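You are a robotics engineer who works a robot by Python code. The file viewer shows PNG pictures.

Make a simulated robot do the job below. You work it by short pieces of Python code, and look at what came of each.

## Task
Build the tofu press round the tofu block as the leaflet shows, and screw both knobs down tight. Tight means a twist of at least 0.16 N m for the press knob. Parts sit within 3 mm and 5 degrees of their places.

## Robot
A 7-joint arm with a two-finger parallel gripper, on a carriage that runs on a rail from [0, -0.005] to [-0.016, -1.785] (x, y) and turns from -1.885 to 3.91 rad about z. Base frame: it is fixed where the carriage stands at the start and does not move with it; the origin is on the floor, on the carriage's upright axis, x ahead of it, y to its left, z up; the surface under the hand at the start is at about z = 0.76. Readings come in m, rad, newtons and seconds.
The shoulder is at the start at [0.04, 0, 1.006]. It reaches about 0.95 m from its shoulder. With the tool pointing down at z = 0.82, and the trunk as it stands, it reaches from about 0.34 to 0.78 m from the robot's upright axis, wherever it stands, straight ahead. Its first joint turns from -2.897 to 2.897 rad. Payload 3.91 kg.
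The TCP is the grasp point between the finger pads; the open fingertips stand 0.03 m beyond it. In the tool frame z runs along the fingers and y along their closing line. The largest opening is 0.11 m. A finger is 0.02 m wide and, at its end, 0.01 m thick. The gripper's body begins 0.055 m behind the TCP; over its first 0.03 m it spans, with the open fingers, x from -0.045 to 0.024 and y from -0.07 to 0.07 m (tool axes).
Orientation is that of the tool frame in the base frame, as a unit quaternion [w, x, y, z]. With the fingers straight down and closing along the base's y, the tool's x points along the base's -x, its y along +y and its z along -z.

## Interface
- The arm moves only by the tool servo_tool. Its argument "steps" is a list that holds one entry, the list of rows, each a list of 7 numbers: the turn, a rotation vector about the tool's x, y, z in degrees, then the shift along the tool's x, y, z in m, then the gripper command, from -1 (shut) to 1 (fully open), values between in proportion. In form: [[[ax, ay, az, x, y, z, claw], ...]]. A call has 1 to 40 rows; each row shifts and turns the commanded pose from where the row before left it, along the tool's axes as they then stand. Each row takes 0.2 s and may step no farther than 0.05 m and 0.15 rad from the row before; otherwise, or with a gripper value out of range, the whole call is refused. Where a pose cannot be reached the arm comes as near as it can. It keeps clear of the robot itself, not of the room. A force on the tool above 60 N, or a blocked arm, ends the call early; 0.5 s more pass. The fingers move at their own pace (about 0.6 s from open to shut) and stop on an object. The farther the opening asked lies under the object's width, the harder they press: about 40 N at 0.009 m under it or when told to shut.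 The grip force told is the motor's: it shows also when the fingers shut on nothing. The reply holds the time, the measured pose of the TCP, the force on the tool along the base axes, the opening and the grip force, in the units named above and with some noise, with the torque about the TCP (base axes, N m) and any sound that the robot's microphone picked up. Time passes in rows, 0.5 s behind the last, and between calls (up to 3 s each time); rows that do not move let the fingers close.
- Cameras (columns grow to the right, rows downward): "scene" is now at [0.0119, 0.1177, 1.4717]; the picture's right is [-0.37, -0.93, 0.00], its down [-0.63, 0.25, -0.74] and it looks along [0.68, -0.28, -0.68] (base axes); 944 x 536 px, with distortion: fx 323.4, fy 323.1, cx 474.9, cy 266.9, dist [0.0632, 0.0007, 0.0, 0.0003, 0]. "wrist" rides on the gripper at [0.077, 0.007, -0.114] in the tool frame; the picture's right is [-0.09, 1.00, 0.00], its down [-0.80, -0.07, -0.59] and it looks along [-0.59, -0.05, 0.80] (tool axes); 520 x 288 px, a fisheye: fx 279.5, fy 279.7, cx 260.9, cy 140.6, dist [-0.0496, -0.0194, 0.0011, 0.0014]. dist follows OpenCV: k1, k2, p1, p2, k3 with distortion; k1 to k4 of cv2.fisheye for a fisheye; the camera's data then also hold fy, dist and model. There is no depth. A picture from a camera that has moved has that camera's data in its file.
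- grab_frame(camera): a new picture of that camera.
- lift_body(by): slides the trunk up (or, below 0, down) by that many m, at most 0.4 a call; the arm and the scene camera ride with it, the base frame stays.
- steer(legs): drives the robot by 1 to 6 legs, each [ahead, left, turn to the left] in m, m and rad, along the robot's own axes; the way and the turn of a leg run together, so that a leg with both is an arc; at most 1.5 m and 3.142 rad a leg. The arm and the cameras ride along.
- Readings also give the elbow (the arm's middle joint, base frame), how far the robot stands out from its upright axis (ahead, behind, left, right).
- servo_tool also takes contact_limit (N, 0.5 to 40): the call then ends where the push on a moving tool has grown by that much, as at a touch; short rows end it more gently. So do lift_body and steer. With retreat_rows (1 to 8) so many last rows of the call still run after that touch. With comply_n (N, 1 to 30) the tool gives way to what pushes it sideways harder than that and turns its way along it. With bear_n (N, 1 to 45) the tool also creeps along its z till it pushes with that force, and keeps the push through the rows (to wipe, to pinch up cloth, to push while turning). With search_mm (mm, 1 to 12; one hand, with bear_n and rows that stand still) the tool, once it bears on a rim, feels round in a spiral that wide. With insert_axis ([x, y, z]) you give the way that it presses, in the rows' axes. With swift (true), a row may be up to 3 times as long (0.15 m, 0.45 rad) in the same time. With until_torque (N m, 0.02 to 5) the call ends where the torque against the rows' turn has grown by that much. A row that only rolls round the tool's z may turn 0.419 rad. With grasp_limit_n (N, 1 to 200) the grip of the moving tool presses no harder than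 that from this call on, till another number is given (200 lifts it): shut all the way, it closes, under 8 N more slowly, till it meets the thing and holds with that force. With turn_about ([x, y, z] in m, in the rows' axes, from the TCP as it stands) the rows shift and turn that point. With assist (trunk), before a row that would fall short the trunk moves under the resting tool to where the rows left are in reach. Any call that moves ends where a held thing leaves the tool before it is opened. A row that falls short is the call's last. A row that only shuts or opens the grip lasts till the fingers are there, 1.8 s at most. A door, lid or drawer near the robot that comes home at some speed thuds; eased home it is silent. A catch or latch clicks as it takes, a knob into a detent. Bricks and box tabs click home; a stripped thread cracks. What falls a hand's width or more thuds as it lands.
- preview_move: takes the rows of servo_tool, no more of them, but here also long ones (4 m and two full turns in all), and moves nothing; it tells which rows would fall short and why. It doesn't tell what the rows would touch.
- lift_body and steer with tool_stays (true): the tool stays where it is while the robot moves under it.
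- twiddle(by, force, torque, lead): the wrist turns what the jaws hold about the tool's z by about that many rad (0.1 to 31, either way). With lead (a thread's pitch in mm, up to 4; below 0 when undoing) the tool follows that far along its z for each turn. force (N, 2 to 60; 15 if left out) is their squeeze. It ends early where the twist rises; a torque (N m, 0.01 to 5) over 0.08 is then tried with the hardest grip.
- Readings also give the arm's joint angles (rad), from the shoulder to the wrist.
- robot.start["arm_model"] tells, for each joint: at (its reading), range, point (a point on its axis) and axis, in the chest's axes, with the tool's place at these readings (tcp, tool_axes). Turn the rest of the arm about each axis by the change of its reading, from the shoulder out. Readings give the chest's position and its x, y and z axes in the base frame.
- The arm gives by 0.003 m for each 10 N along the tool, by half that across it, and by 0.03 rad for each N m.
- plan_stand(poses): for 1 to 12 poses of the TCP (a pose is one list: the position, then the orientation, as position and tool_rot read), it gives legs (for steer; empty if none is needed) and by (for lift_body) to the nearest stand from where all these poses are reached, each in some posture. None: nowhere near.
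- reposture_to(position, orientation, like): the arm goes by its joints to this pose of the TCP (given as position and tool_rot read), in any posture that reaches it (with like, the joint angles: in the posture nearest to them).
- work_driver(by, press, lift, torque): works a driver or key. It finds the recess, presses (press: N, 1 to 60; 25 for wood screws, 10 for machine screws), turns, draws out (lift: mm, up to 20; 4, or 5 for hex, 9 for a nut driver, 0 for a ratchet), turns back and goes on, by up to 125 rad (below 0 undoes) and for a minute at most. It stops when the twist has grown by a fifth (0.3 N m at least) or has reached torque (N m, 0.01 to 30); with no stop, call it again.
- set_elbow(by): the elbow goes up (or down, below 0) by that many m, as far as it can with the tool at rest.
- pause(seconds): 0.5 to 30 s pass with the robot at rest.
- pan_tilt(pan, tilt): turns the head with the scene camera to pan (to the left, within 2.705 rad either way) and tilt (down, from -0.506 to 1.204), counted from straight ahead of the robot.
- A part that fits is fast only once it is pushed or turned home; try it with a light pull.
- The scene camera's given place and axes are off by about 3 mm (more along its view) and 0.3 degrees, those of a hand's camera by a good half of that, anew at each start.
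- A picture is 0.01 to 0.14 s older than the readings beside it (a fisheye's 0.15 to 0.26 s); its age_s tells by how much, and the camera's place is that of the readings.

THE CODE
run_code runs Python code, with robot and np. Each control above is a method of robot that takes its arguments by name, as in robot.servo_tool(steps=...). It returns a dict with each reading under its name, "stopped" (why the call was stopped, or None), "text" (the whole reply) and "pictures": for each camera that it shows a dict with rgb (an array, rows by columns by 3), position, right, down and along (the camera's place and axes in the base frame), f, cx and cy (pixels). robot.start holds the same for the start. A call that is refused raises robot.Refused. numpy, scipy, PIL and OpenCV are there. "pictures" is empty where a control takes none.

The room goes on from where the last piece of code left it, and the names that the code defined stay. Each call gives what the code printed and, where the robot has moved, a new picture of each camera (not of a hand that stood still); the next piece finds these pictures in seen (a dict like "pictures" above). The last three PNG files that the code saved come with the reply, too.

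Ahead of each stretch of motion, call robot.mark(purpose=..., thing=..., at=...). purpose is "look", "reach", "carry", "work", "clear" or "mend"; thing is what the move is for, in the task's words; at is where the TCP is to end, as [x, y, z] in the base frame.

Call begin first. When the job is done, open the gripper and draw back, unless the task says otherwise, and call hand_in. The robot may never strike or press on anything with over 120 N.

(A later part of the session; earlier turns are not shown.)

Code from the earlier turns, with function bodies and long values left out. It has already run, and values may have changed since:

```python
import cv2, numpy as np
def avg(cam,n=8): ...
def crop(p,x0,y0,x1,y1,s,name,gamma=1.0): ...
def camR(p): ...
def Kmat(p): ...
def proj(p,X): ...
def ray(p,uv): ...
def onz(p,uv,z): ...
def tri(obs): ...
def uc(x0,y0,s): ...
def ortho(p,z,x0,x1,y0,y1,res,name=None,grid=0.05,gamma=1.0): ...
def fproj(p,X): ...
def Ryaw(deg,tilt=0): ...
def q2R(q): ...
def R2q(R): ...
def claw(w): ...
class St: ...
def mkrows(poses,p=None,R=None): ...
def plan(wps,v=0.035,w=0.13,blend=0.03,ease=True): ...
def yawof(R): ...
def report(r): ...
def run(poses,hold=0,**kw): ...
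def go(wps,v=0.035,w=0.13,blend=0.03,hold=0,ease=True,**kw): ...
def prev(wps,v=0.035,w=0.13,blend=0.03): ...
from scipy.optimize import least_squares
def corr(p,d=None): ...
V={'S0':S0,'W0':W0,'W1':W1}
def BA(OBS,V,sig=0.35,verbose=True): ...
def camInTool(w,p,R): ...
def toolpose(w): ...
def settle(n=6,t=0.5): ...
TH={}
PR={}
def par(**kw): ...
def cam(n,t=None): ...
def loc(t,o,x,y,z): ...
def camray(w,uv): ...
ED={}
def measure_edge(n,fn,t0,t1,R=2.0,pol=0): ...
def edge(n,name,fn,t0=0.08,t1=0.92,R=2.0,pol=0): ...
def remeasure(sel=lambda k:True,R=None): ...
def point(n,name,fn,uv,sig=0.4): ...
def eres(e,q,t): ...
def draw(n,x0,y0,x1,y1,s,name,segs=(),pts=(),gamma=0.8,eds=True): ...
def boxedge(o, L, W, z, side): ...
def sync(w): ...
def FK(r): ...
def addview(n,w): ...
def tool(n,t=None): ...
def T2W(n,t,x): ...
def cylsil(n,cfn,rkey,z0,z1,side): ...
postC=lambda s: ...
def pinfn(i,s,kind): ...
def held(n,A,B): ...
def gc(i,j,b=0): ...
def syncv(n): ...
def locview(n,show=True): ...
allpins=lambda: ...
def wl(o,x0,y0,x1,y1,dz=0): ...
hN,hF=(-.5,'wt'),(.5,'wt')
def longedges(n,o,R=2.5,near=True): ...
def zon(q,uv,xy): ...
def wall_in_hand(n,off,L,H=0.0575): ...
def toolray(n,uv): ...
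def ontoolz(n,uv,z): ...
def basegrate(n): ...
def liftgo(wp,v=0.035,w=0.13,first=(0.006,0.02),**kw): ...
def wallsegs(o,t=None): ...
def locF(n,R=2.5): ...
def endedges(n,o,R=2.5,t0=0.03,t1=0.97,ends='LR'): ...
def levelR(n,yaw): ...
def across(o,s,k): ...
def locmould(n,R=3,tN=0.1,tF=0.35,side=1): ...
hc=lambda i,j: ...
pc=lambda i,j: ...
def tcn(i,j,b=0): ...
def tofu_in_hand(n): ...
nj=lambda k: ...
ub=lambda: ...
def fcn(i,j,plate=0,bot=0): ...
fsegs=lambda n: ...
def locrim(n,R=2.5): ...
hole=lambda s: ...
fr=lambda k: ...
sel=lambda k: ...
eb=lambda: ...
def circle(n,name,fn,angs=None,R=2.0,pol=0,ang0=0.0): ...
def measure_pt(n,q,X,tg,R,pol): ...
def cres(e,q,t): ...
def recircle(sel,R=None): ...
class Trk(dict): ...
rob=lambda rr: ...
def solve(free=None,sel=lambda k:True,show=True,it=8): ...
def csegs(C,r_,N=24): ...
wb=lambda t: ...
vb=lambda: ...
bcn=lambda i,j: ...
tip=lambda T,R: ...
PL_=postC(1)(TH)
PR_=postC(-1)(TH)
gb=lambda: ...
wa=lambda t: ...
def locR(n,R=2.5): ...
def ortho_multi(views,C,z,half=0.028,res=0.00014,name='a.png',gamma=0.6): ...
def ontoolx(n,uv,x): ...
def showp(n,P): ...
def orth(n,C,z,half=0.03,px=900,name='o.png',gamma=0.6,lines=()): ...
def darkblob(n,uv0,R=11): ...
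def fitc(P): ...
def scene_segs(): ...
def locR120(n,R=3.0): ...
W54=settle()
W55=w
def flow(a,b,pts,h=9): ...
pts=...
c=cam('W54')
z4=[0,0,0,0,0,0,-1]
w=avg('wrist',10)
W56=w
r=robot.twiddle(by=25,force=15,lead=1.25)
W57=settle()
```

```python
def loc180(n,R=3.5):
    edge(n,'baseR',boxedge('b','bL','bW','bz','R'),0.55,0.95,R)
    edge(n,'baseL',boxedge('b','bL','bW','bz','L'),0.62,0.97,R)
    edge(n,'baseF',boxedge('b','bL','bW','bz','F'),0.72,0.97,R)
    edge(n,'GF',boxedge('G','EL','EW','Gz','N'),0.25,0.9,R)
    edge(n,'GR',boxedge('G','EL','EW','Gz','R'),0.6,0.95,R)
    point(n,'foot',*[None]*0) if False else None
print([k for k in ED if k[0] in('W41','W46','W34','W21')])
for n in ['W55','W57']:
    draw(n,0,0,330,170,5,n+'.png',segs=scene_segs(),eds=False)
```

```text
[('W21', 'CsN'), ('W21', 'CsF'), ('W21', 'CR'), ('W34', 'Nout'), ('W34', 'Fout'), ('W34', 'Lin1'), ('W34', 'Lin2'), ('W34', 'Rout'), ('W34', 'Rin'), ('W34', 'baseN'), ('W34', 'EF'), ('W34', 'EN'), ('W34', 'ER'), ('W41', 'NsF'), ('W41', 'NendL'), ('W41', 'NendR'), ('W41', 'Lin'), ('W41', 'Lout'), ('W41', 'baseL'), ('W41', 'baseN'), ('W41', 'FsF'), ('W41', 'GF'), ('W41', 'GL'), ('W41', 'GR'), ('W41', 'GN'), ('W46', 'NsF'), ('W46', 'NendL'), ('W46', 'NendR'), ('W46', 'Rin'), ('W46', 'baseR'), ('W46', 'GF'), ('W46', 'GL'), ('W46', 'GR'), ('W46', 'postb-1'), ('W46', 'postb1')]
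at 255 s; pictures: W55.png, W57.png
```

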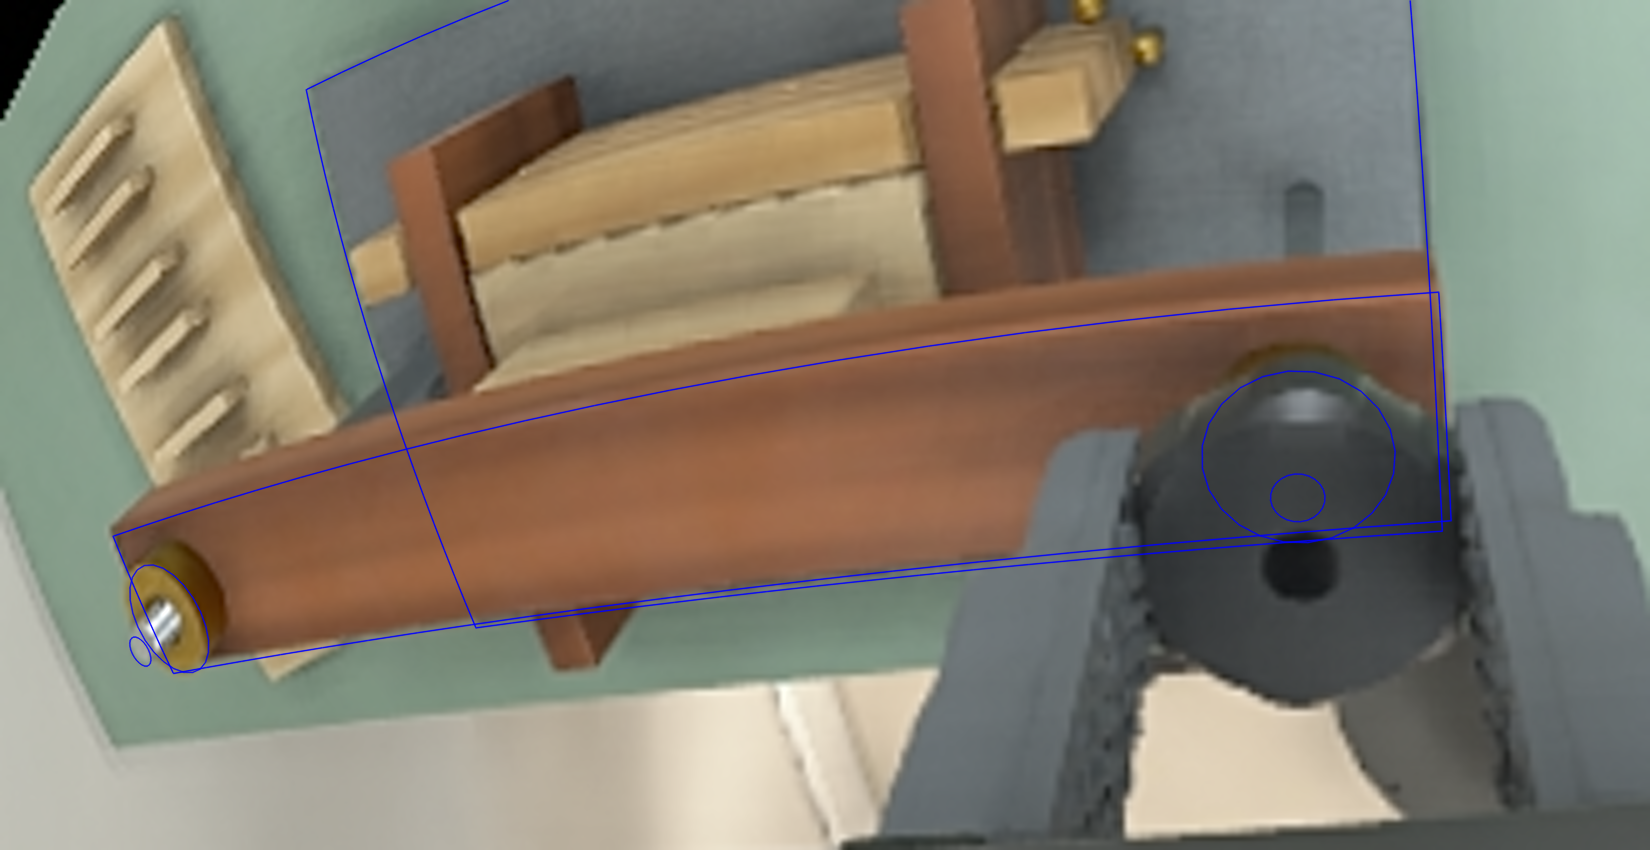

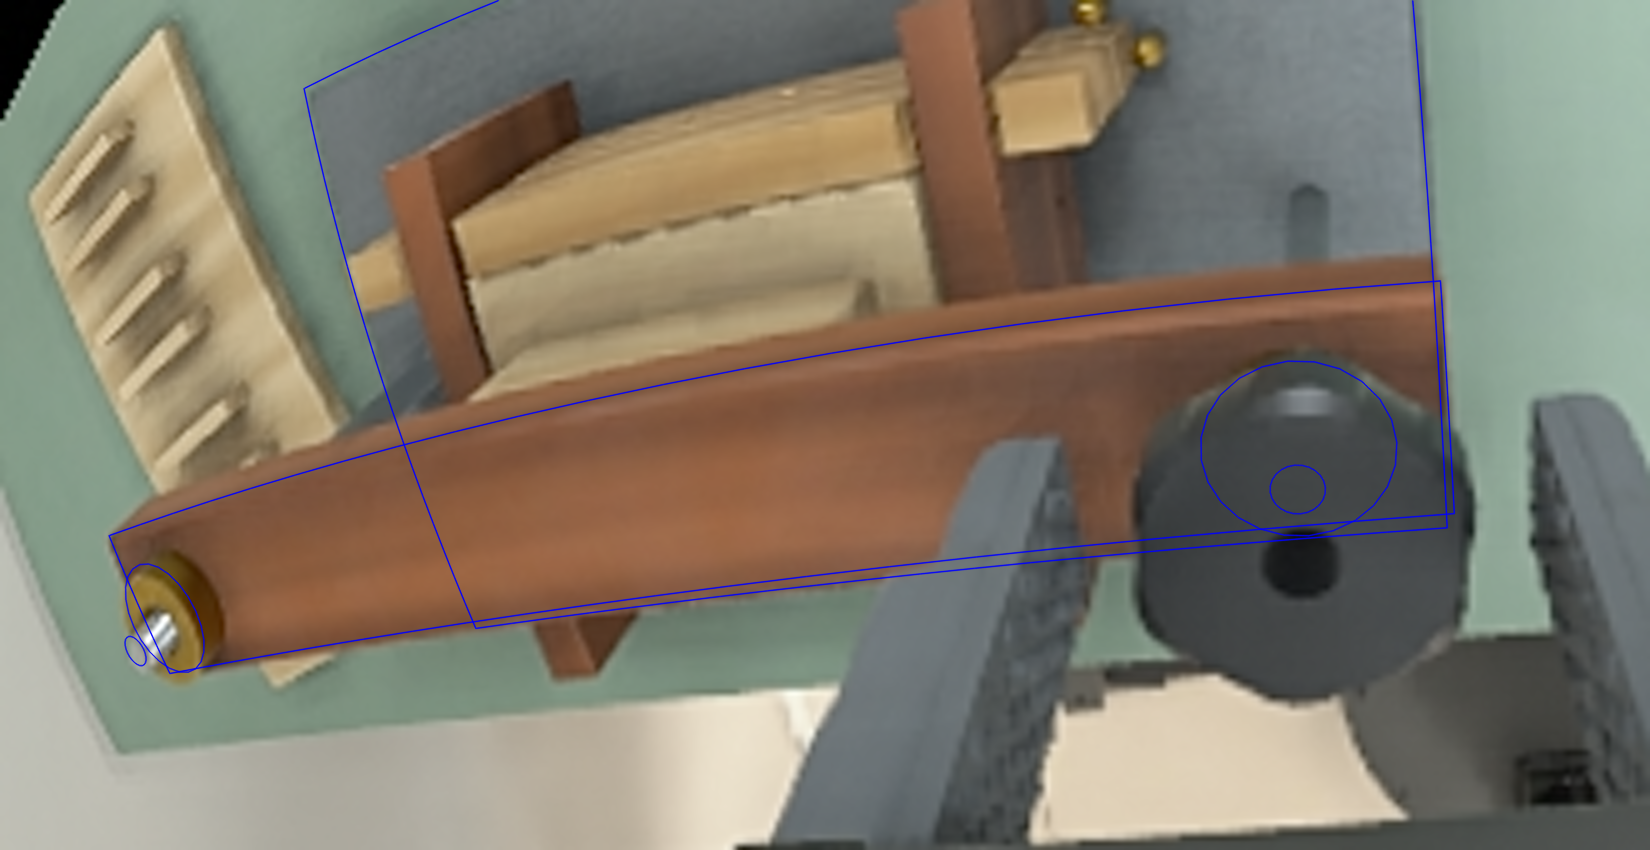

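```python
def relpose(na,nb,feats,show=True):
    """feats: (u,v,z) in view na; sets nb's pose from tracked features"""
    ca=cam(na); uv=np.array([q[:2] for q in feats],float)
    P=np.array([onz(ca,np.array(q[:2],float),q[2])[0] for q in feats])
    uv2=uv+flow(V[na],V[nb],[tuple(q) for q in uv],h=6)
    keys=['%s_%d'%(nb,i) for i in range(6)]
    def res(x):
        TH.update(zip(keys,x)); return np.r_[(proj(cam(nb),P)-uv2).ravel()/0.15,x[:3]/0.003,x[3:]/0.003]
    s=least_squares(res,np.zeros(6),loss='soft_l1',x_scale=1e-3); res(s.x)
    if show: print('resid px',np.round((proj(cam(nb),P)-uv2),2).tolist())
    return tool(nb)[0]-tool(na)[0]
feats=[(260,38,0.79),(229,9,0.80),(200,29,0.851),(216,27,0.851),(80,33,0.851),(114,17,0.851),(73,58,0.851),(114,132,0.851),(25,25,0.785),(47,80,0.785),(33,6,0.765),(7,38,0.765),(400,38,0.77),(467,40,0.77),(470,115,0.77),(23,148,0.76),(93,44,0.851),(182,32,0.851)]
d=relpose('W55','W57',feats); print('tool moved mm',d*1e3)
ha=darkblob('W55',np.array([260.,113.]),13); hb=darkblob('W57',np.array([260.,112.5]),13)
za=0.9356
ca_=fitc(onz(cam('W55'),ha,za)); print(ca_)
for z in np.arange(0.929,0.9361,0.001): 
    cb=fitc(onz(cam('W57'),hb,z)); print(round(z-za,4),np.round((cb[0]-ca_[0])*1e3,2),round(cb[1]*1e3,2))
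```

```text
resid px [[0.0, 0.03], [-0.1, -0.16], [0.14, 0.05], [-0.07, -0.03], [0.07, -0.09], [-0.35, -0.03], [-0.08, 0.15], [0.04, 0.08], [0.09, -0.17], [-0.13, 0.07], [0.0, -0.02], [0.03, -0.01], [-0.06, -0.13], [0.04, -0.14], [-0.1, 0.43], [0.08, 0.03], [0.04, -0.09], [0.21, 0.31]]
tool moved mm [-0.4252  0.0225 -3.0049]
(array([ 0.5202, -0.0897]), np.float64(0.004249787874423962))
-0.0066 [-2.14  0.23] 4.41
-0.0056 [-1.55  0.15] 4.38
-0.0046 [-0.96  0.08] 4.34
-0.0036 [-0.37  0.01] 4.31
-0.0026 [ 0.22 -0.07] 4.28
-0.0016 [ 0.8  -0.14] 4.24
-0.0006 [ 1.39 -0.21] 4.21
0.0004 [ 1.98 -0.29] 4.18
at 255 s; pictures: none, as the robot has not moved
```

```python
PITCH=0.00125
GO=claw(0.047); GC=claw(0.0315)
def prof_(A,mx=23.5):
    s=np.sign(A); A=abs(A); n=max(1,int(np.ceil((A-28.5)/mx)))
    if A<=45: 
        n=int(np.ceil(A/12)); return [s*A/n]*n
    mid=(A-28.5)/n
    return [s*a for a in [12]+[mid]*n+[12,4.5]]
def brief(r): print({k:r.get(k) for k in ['clock','position','contact_force','ft_torque','gripper_width','grasp_force','stopped']},'q7',r['joint angles'][6],'yaw %.1f'%yawof(q2R(r['tool_rot'])),[l for l in r['text'].split('\n') if any(s in l for s in('sound','click','crack','thud','heard'))])
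def stroke(back,fwd,gc=GC,tq=0.10,end_open=True,lead=True):
    rows=[[0,0,a,0,0,0,GO] for a in (prof_(-back) if back else [])]
    rows+=[[0,0,0,0,0,0,gc]]
    rows+=[[0,0,a,0,0,PITCH*a/360 if lead else 0,gc] for a in prof_(fwd)]
    if end_open: rows+=[[0,0,0,0,0,0,GO]]
    r=robot.servo_tool(steps=[[[float(x) for x in q] for q in rows]],until_torque=tq); brief(r); return r
try:
    r=stroke(300,240)
except robot.Refused as e:
    print('refused',e)
```

```text
{'clock': 262.0, 'position': [0.5194, -0.0894, 0.9464], 'contact_force': [0.5, -0.1, 0.1], 'ft_torque': [0.0, -0.04, -0.01], 'gripper_width': 0.0474, 'grasp_force': 0.0, 'stopped': None} q7 2.094 yaw -120.8 []
at 262 s; pictures: scene, wrist
```

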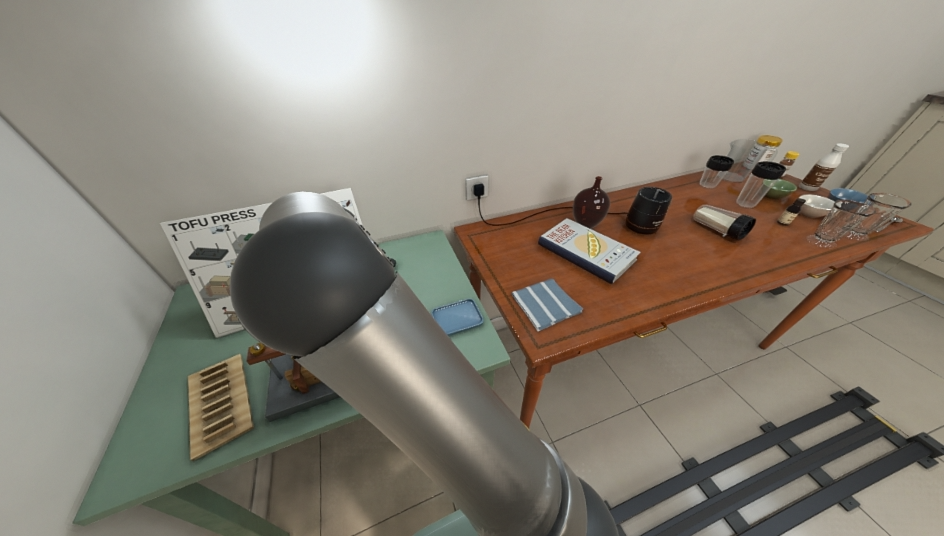

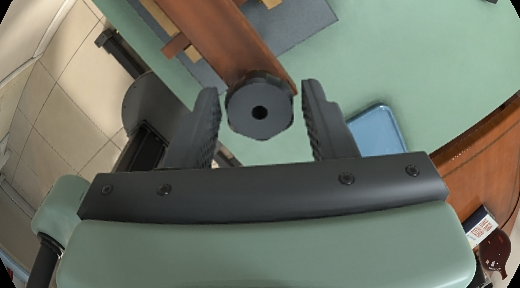

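```python
for i in range(2):
    r=stroke(240,240)
    if r['stopped']: break
W58=settle(); addview('W58',W58)
draw('W58',100,0,400,170,5,'a.png',segs=scene_segs(),eds=False)
S58=avg('scene',8); addview('S58',S58)
draw('S58',235,290,400,425,8,'b.png',eds=False)
```

```text
{'clock': 268.2, 'position': [0.5191, -0.0887, 0.9439], 'contact_force': [0.2, 0.6, 0.7], 'ft_torque': [-0.04, -0.03, -0.03], 'gripper_width': 0.0464, 'grasp_force': 0.0, 'stopped': None} q7 2.094 yaw -120.9 []
{'clock': 274.4, 'position': [0.5184, -0.089, 0.9436], 'contact_force': [-1.1, -1.0, 0.1], 'ft_torque': [0.01, -0.02, -0.02], 'gripper_width': 0.0464, 'grasp_force': 0.0, 'stopped': None} q7 2.079 yaw -120.8 []
settled [ 0.5187 -0.0901  0.9447] yaw -120.81 err mm [-0.9 -0.7 -6.8] rot err [  0.24  -0.53 119.2 ] F [0.04, -0.18, -0.03] w 0.0464 gf 0.0
at 275 s; pictures: scene, wrist, a.png, b.png
```

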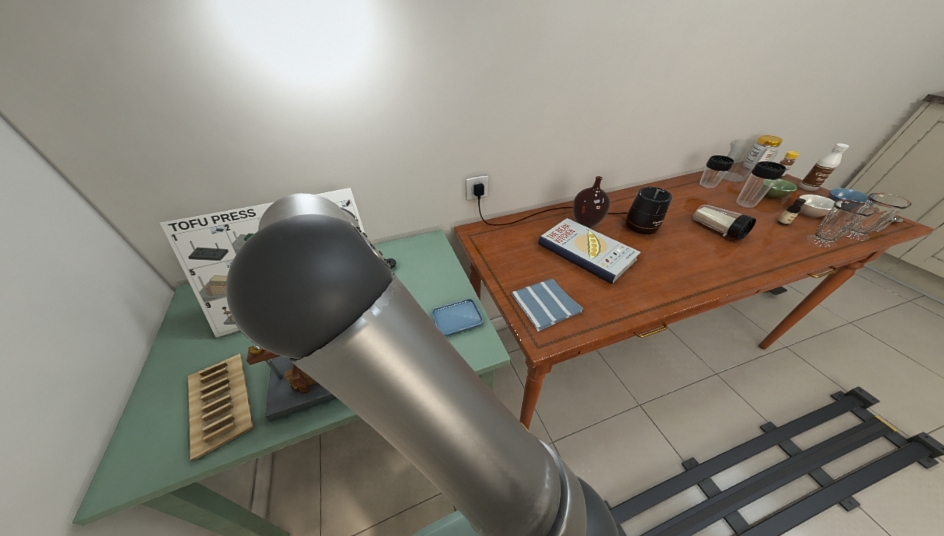

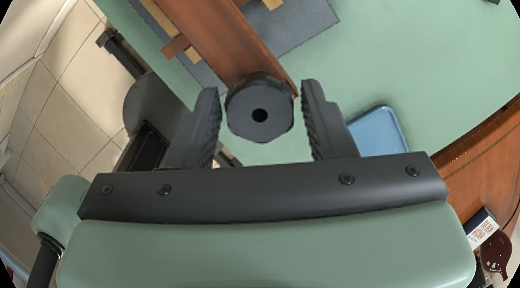

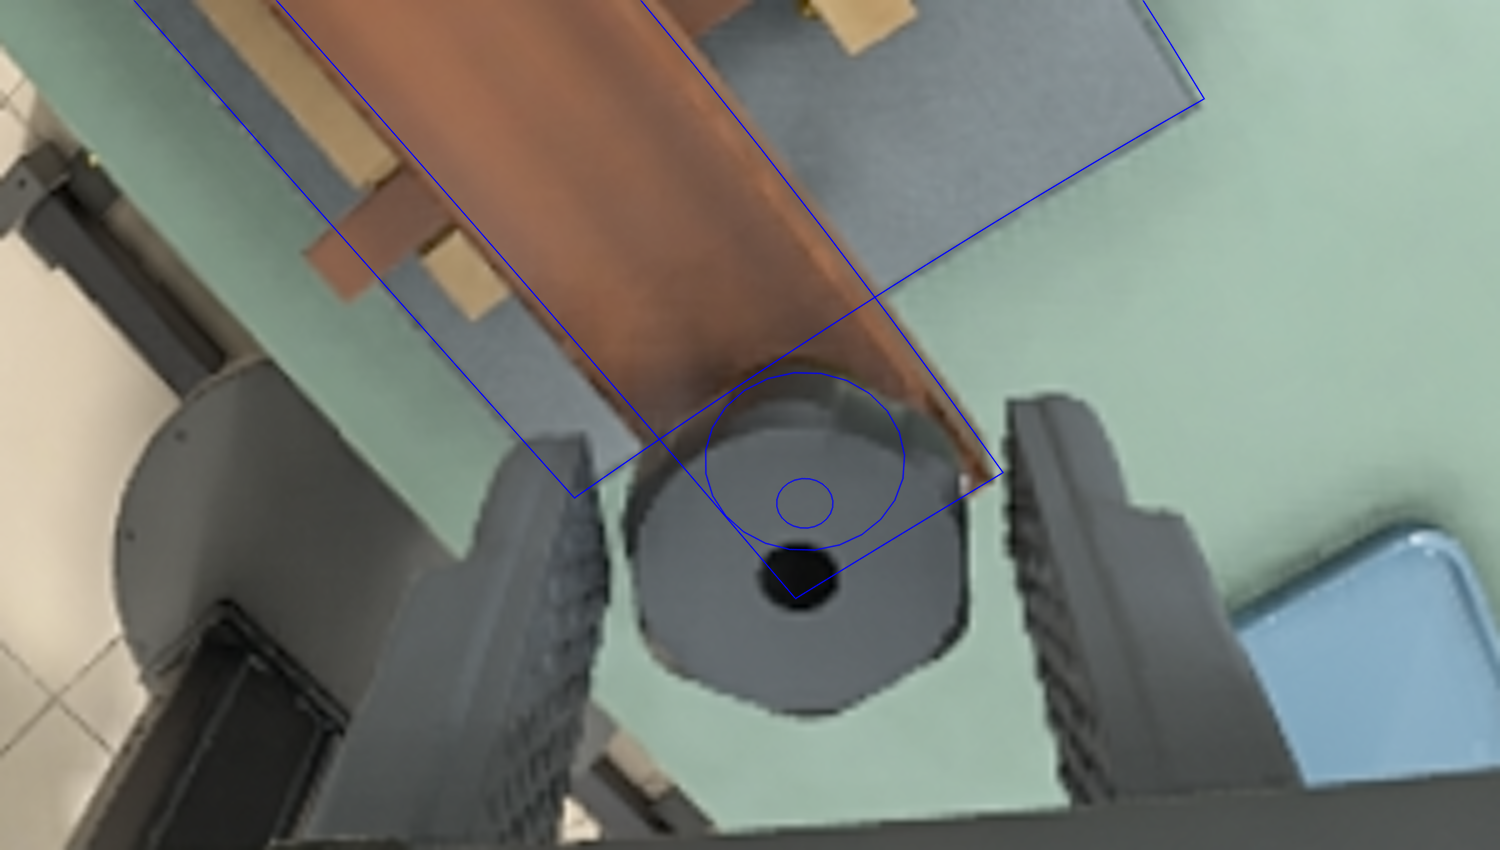

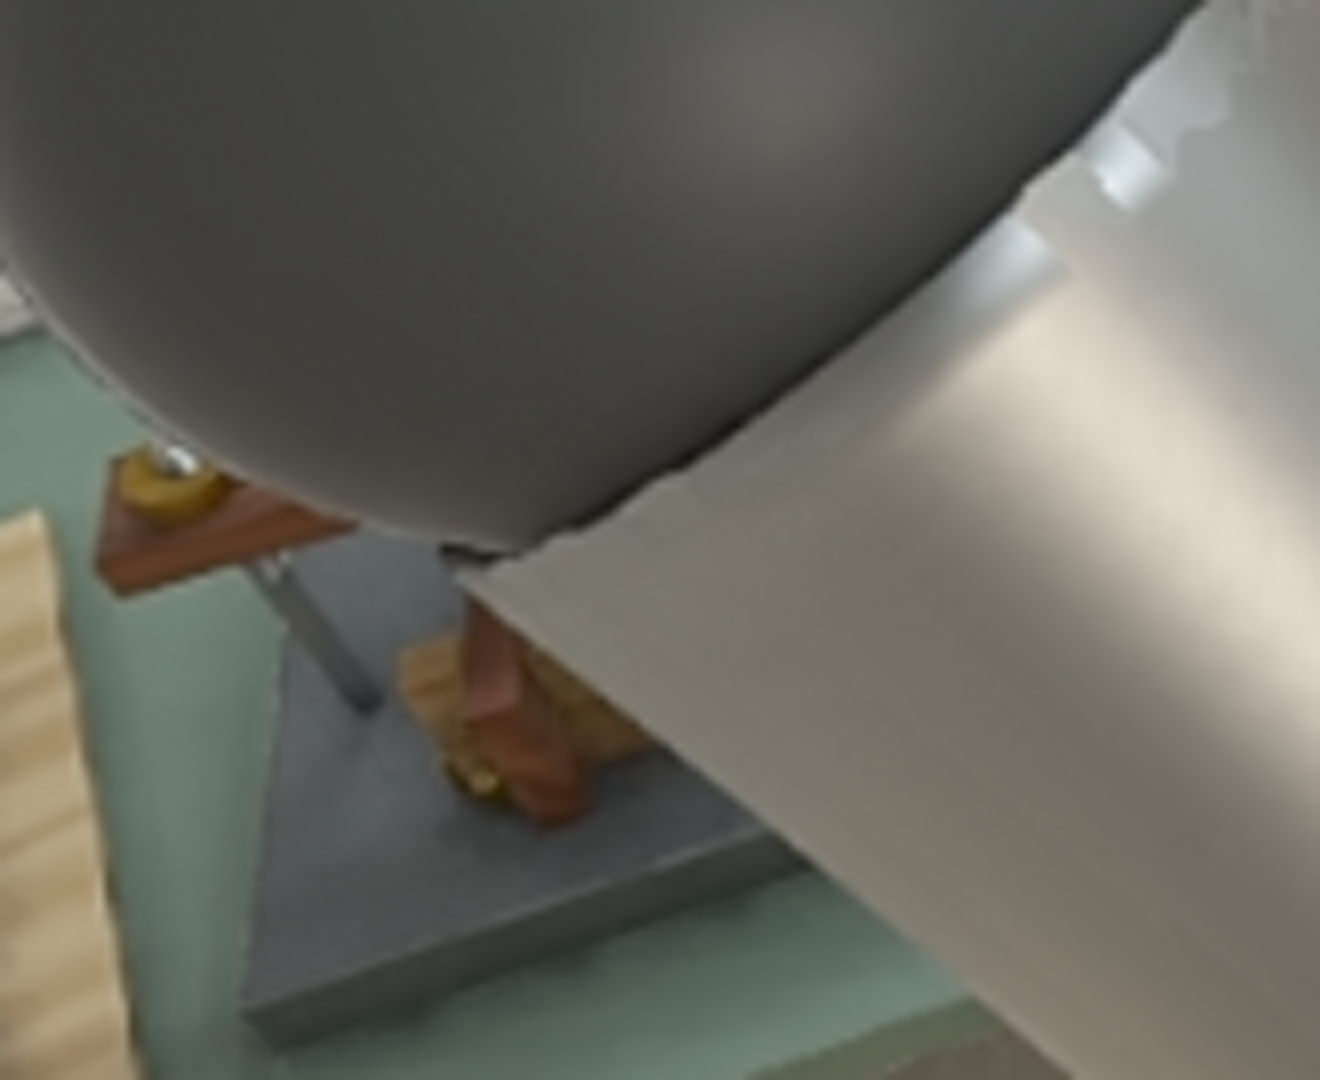

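```python
n='W58'
for i in range(6): PR['%s_%d'%(n,i)]=(0.,0.002)
def locm120(n,R=3.5):
    edge(n,'baseR1',boxedge('b','bL','bW','bz','R'),0.55,0.97,R)
    edge(n,'baseF',boxedge('b','bL','bW','bz','F'),0.02,0.13,R)
    edge(n,'baseN',boxedge('b','bL','bW','bz','N'),0.08,0.25,R)
    edge(n,'baseN2',boxedge('b','bL','bW','bz','N'),0.42,0.7,R)
    edge(n,'NendR',across('N',-1,'lL'),0.2,0.8,R)
    edge(n,'FendR',across('F',-1,'lL'),0.2,0.8,R)
    edge(n,'Nout',wl('N',hN,(-0.25,'lL'),hN,(0.25,'lL')),0.1,0.6,R)
locm120(n); locview(n); remeasure(lambda k:k[0]==n,R=2.0); locview(n)
draw(n,100,0,400,170,5,'a.png',segs=scene_segs())
hb=darkblob(n,np.array([259.3,114.9]),13)
for z in np.arange(0.927,0.9361,0.001): 
    cb=fitc(onz(cam(n),hb,z)); print(round(z,4),np.round((cb[0]-PR_[:2])*1e3,2),round(cb[1]*1e3,2))
for m,uv in [('W53',(260,113)),('W55',(260,113)),('W57',(260,112.5)),('W58',(259.3,114.9))]:
    h_=darkblob(m,np.array(uv,float),13); print(m,h_.mean(0),[np.round(fitc(ontoolz(m,h_,tz))[1]*1e3,2) for tz in (0.012,0.014)])
```

```text
off: [('W58', 'baseF', -1.5)]
W58 tool [ 0.5201 -0.0894  0.9452] yaw -120.66 z axis [ 0.0032  0.0112 -0.9999] corr mm [1.3629 0.7381 0.4977]

off: [('W58', 'baseF', -1.3)]
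W58 tool [ 0.5203 -0.0896  0.9455] yaw -120.58 z axis [ 0.003   0.0114 -0.9999] corr mm [1.6323 0.5151 0.7446]
0.927 [-2.   -3.39] 4.48
0.928 [-1.65 -2.91] 4.44
0.929 [-1.3  -2.44] 4.41
0.93 [-0.95 -1.96] 4.37
0.931 [-0.6  -1.48] 4.34
0.932 [-0.24 -1.01] 4.31
0.933 [ 0.11 -0.53] 4.27
0.934 [ 0.46 -0.05] 4.24
0.935 [0.81 0.43] 4.21
0.936 [1.17 0.9 ] 4.17
W53 [259.7038 112.9047] [np.float64(4.12), np.float64(4.18)]
W55 [259.8144 112.8966] [np.float64(4.18), np.float64(4.25)]
W57 [259.8951 112.3454] [np.float64(4.22), np.float64(4.29)]
W58 [259.3081 114.9103] [np.float64(4.27), np.float64(4.34)]
at 275 s; pictures: a.png
```

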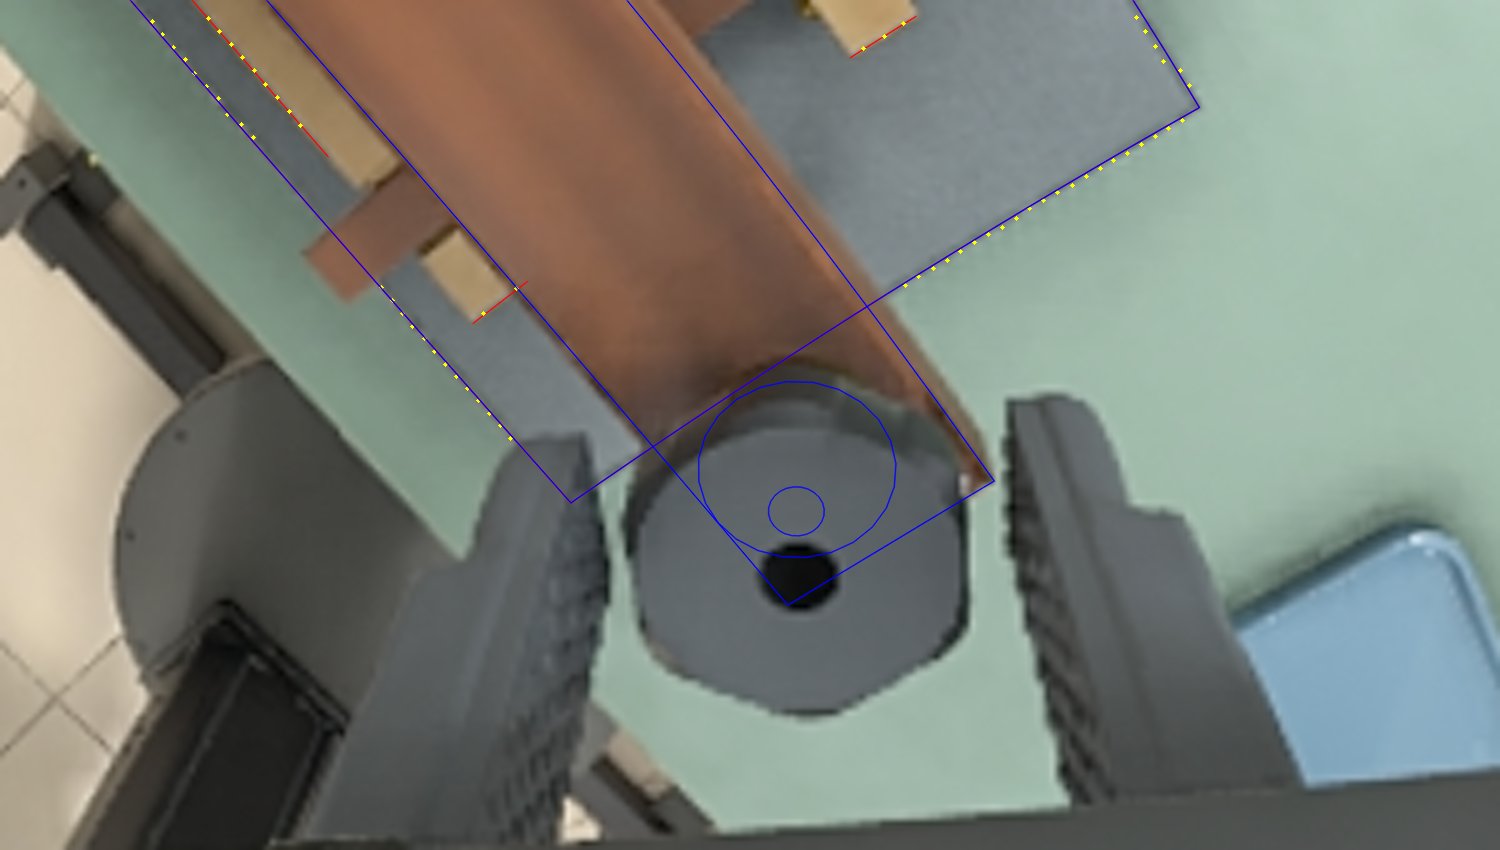

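```python
r=robot.servo_tool(steps=[[[0,0,float(a),0,0,0,GO] for a in prof_(-120)]]); brief(r)
W59=settle(); n='W59'; addview(n,W59)
for i in range(6): PR['%s_%d'%(n,i)]=(0.,0.002)
draw(n,160,0,490,170,5,'a.png',segs=scene_segs(),eds=False)
```

```text
{'clock': 276.7, 'position': [0.5187, -0.0885, 0.9436], 'contact_force': [-0.4, 0.8, 0.6], 'ft_torque': [0.0, 0.0, 0.02], 'gripper_width': 0.0464, 'grasp_force': 0.2, 'stopped': None} q7 0.232 yaw -0.7 []
settled [ 0.5194 -0.0896  0.9444] yaw -0.87 err mm [-0.2 -0.2 -7.1] rot err [   0.55    0.16 -120.87] F [0.12, 0.2, -0.25] w 0.0464 gf 0.1
at 277 s; pictures: scene, wrist, a.png
```

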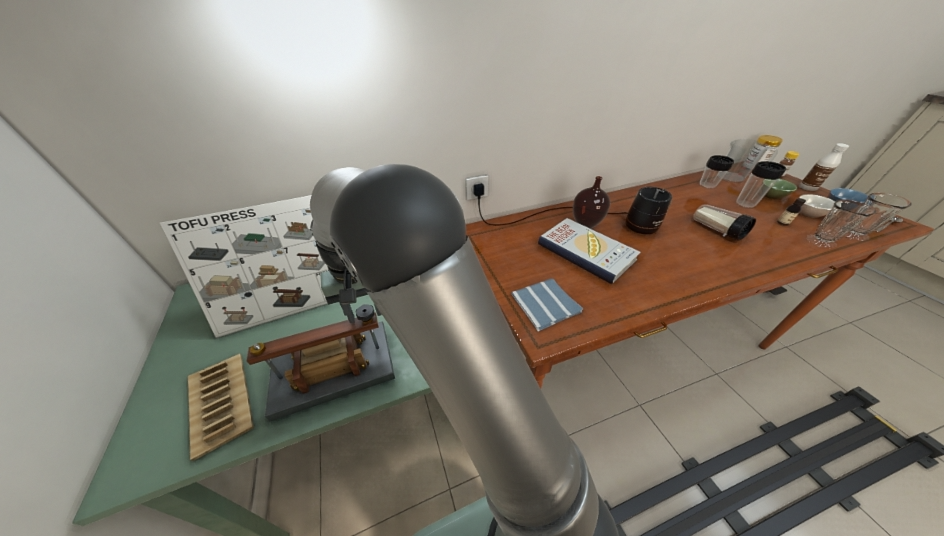

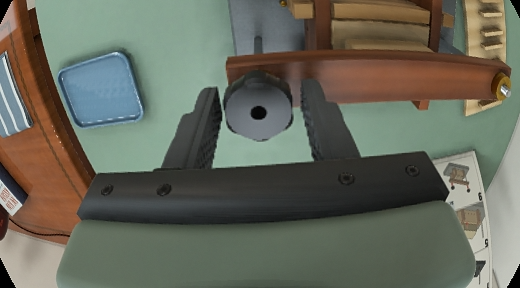

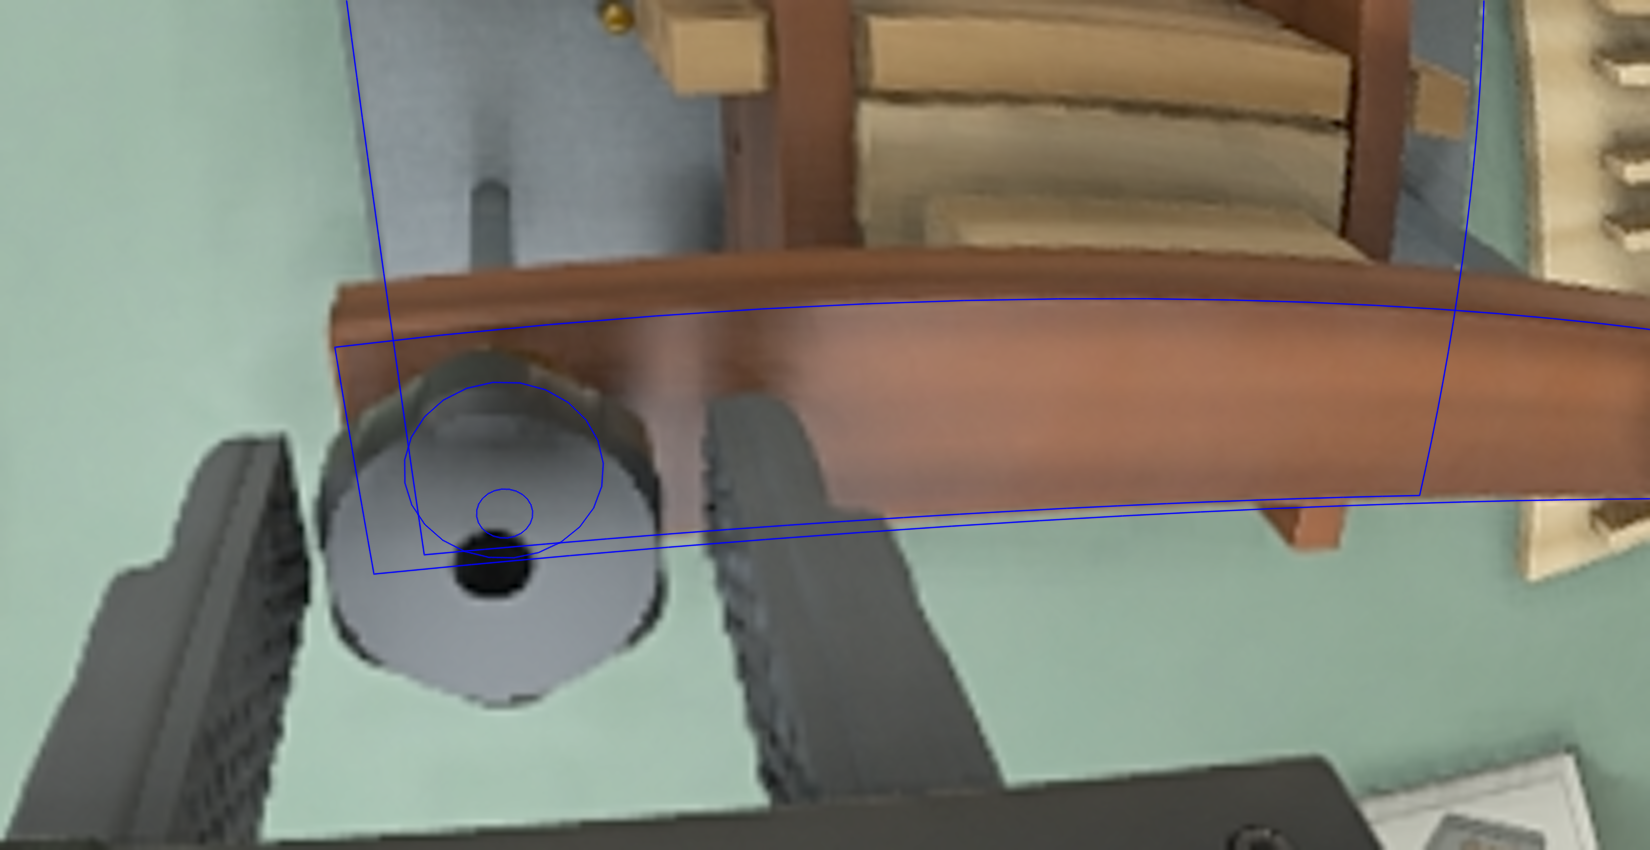

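```python
def locR0(n,R=3.5):
    edge(n,'NsF',wl('N',hF,(-1,'n1'),hF,(1,'n1')),0.05,0.95,R);edge(n,'NendL',across('N',1,'lL'),0.25,0.75,R);edge(n,'NendR',across('N',-1,'lL'),0.25,0.75,R)
    edge(n,'Rin',wl('R',hF,(-.5,'eL'),hF,(.5,'eL')),0.6,0.85,R)
    edge(n,'baseR',boxedge('b','bL','bW','bz','R'),0.25,0.55,R)
    for s_ in (-1,1):
        e=ED[('W46','postb%d'%s_)]
        edge(n,'postb%d'%s_,cylsil(n,postC(-1),'postr' if 'postr' in TH else [k for k in TH if k.startswith('post')][-1],0.795,0.835,s_),0.05,0.95,R)
print([k for k in TH if k.startswith('post')],[TH[k] for k in TH if k.startswith('post')])
locR0(n); locview(n); remeasure(lambda k:k[0]==n,R=2.0); locview(n)
draw(n,160,0,520,170,4.5 if False else 4,'a.png',segs=scene_segs())
hb=darkblob(n,np.array([258.1,112.7]),13)
for z in np.arange(0.927,0.9361,0.001): 
    cb=fitc(onz(cam(n),hb,z)); print(round(z,4),np.round((cb[0]-PR_[:2])*1e3,2),round(cb[1]*1e3,2))
S59=avg('scene',10); addview('S59',S59)
draw('S59',235,290,400,425,8,'b.png',eds=False)
print(flow(V['S48'],S59,[(250,358),(256,347),(267,414),(392,376),(310,345),(374,326),(280,378)],h=5))
```

```text
['postD', 'postz', 'postr', 'postr2'] [np.float64(0.10467746975849394), np.float64(0.9187408215949859), np.float64(0.003915660434419594), np.float64(0.004)]

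off: []
W59 tool [ 0.5192 -0.0886  0.9411] yaw -0.81 z axis [ 0.0048  0.0097 -0.9999] corr mm [-0.2371  0.9664 -3.3321]

off: []
W59 tool [ 0.5191 -0.0886  0.941 ] yaw -0.79 z axis [ 0.0047  0.0097 -0.9999] corr mm [-0.3776  1.0317 -3.3973]
0.927 [-0.66 -0.27] 4.33
0.928 [-1.26 -0.21] 4.29
0.929 [-1.86 -0.15] 4.26
0.93 [-2.45 -0.09] 4.23
0.931 [-3.05 -0.03] 4.19
0.932 [-3.65  0.03] 4.16
0.933 [-4.25  0.09] 4.13
0.934 [-4.85  0.15] 4.09
0.935 [-5.44  0.21] 4.06
0.936 [-6.04  0.27] 4.02
[[  -0.3196    0.0096]
 [  -0.2017   -0.058 ]
 [  -0.6263   -0.2511]
 [  -0.4234    0.5383]
 [   0.4912   -0.0478]
 [ 242.4415 -125.9276]
 [  -0.0727   -0.1104]]
at 277 s; pictures: a.png, b.png
```

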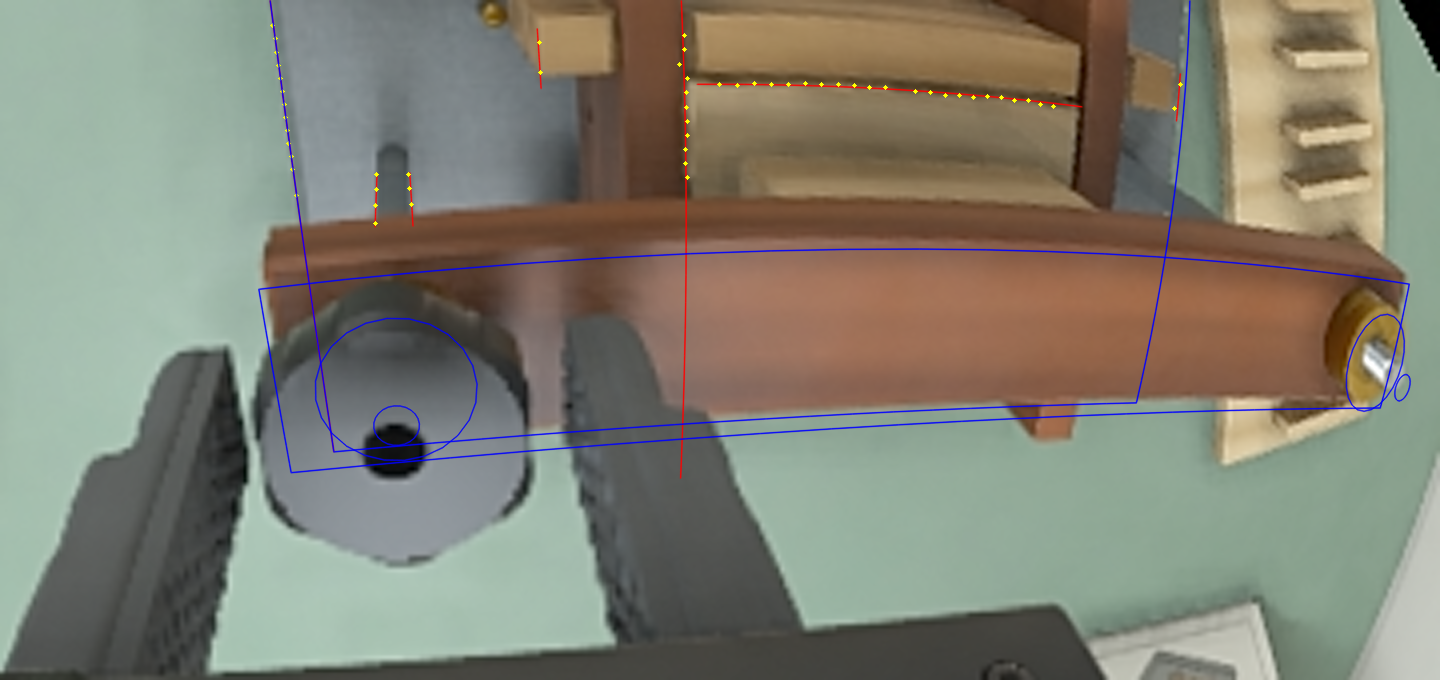

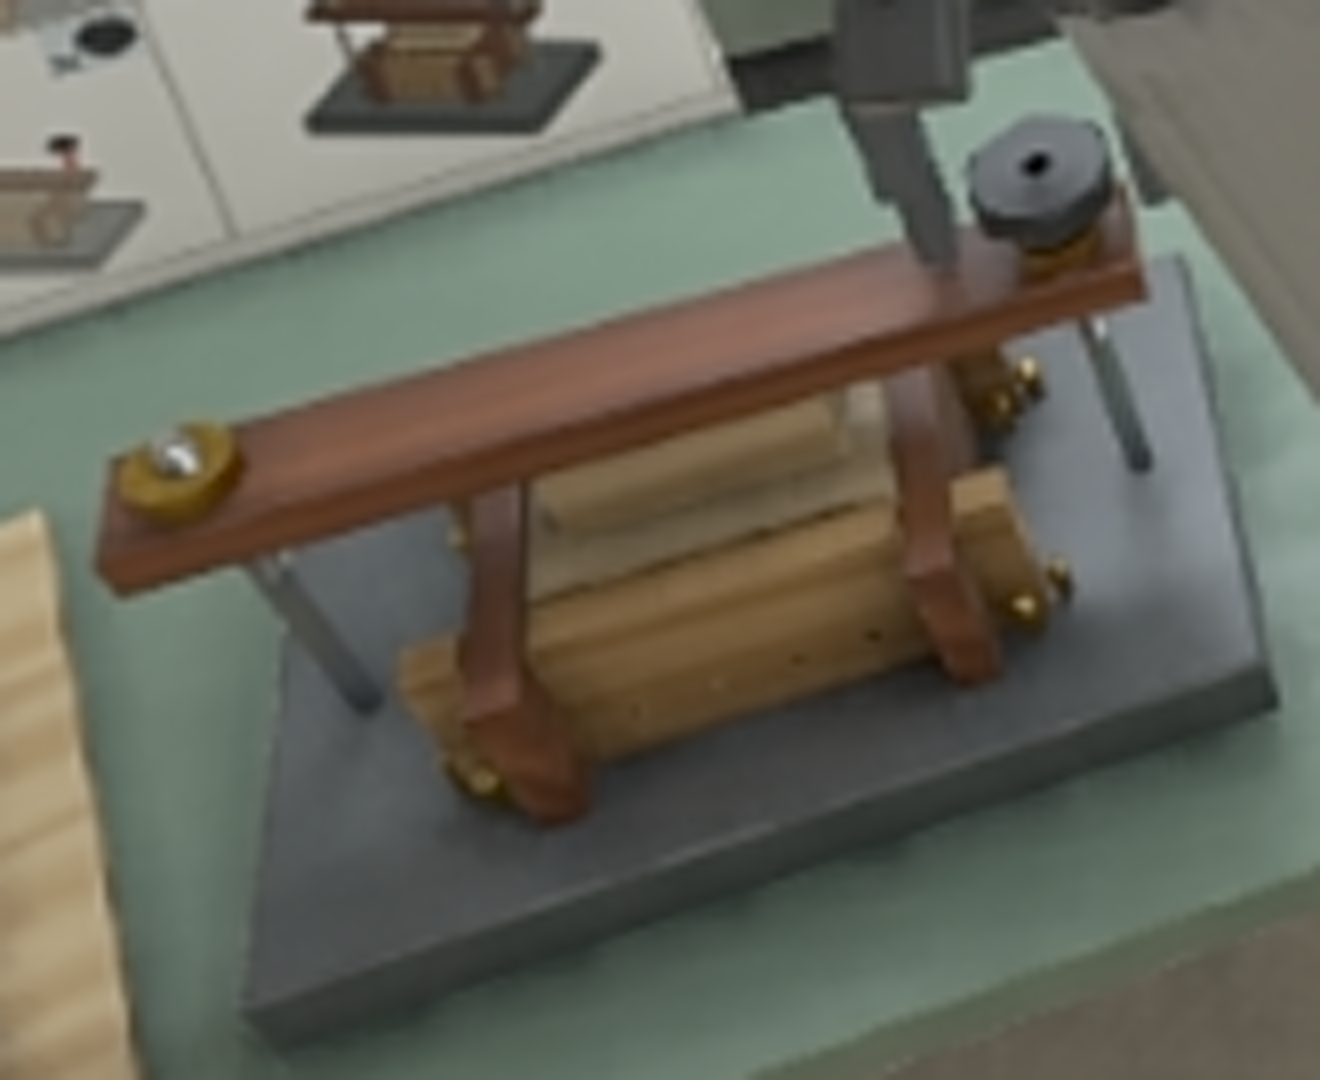

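```python
rows=[[0,0,-8,0.0004,-0.0007,0,GO]]+[[0,0,-a,0,0,0,GO] for a in [20,23,23,23,16,7]]
rows+=[[0,0,0,0,0,0,GC]]+[[0,0,a,0,0,PITCH*a/360,GC] for a in prof_(240)]+[[0,0,0,0,0,0,GO]]
r=robot.servo_tool(steps=[[[float(x) for x in q] for q in rows]],until_torque=0.10); brief(r)
W60=settle(); n='W60'; addview(n,W60)
for i in range(6): PR['%s_%d'%(n,i)]=(0.,0.002)
h_=darkblob(n,np.array([259.5,114.]),13); print(h_.mean(0))
S60=avg('scene',10); addview('S60',S60)
sp=[(250,358),(251,362),(256,352),(267,414),(281,378),(295,386)]
print(np.round(flow(V['S58'],S60,sp,h=4),2))
print('tool moved',relpose('W58','W60',[(163,53,0.851),(194,60,0.851),(186,48,0.851),(272,10,0.851),(282,3,0.851),(339,21,0.79),(385,108,0.77),(106,37,0.0),(136,87,0.3),(490,2,0.78)])*1e3)
print('bar pts',np.round(flow(W58,W60,[(296,96),(240,10),(260,36),(190,42)],h=5),2))
draw(n,100,0,400,170,5,'a.png',eds=False)
```

```text
{'clock': 282.3, 'position': [0.5204, -0.0895, 0.944], 'contact_force': [0.1, -0.5, 0.2], 'ft_torque': [0.0, -0.02, 0.0], 'gripper_width': 0.0475, 'grasp_force': 0.1, 'stopped': None} q7 2.093 yaw -121.2 []
settled [ 0.519  -0.0903  0.9436] yaw -121.04 err mm [-0.6 -0.9 -7.9] rot err [  0.48  -0.38 118.96] F [-0.16, 0.27, -0.16] w 0.0475 gf 0.0
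[258.7386 114.6356]
[[ 0.27  0.13]
 [ 0.24  0.05]
 [ 0.15 -0.  ]
 [-0.05  0.01]
 [ 0.17  0.02]
 [ 0.04  0.04]]
resid px [[-0.24, 0.26], [0.14, 0.05], [0.09, -0.11], [-0.09, 0.01], [-0.02, -0.07], [0.02, -0.36], [0.27, 0.05], [-0.06, 0.09], [0.06, -0.2], [-18.83, 7.63]]
tool moved [ 0.552  -0.5218 -0.8525]
bar pts [[ 0.08  0.16]
 [-1.58 -0.46]
 [-0.1   1.11]
 [-1.32  0.34]]
at 283 s; pictures: scene, wrist, a.png
```

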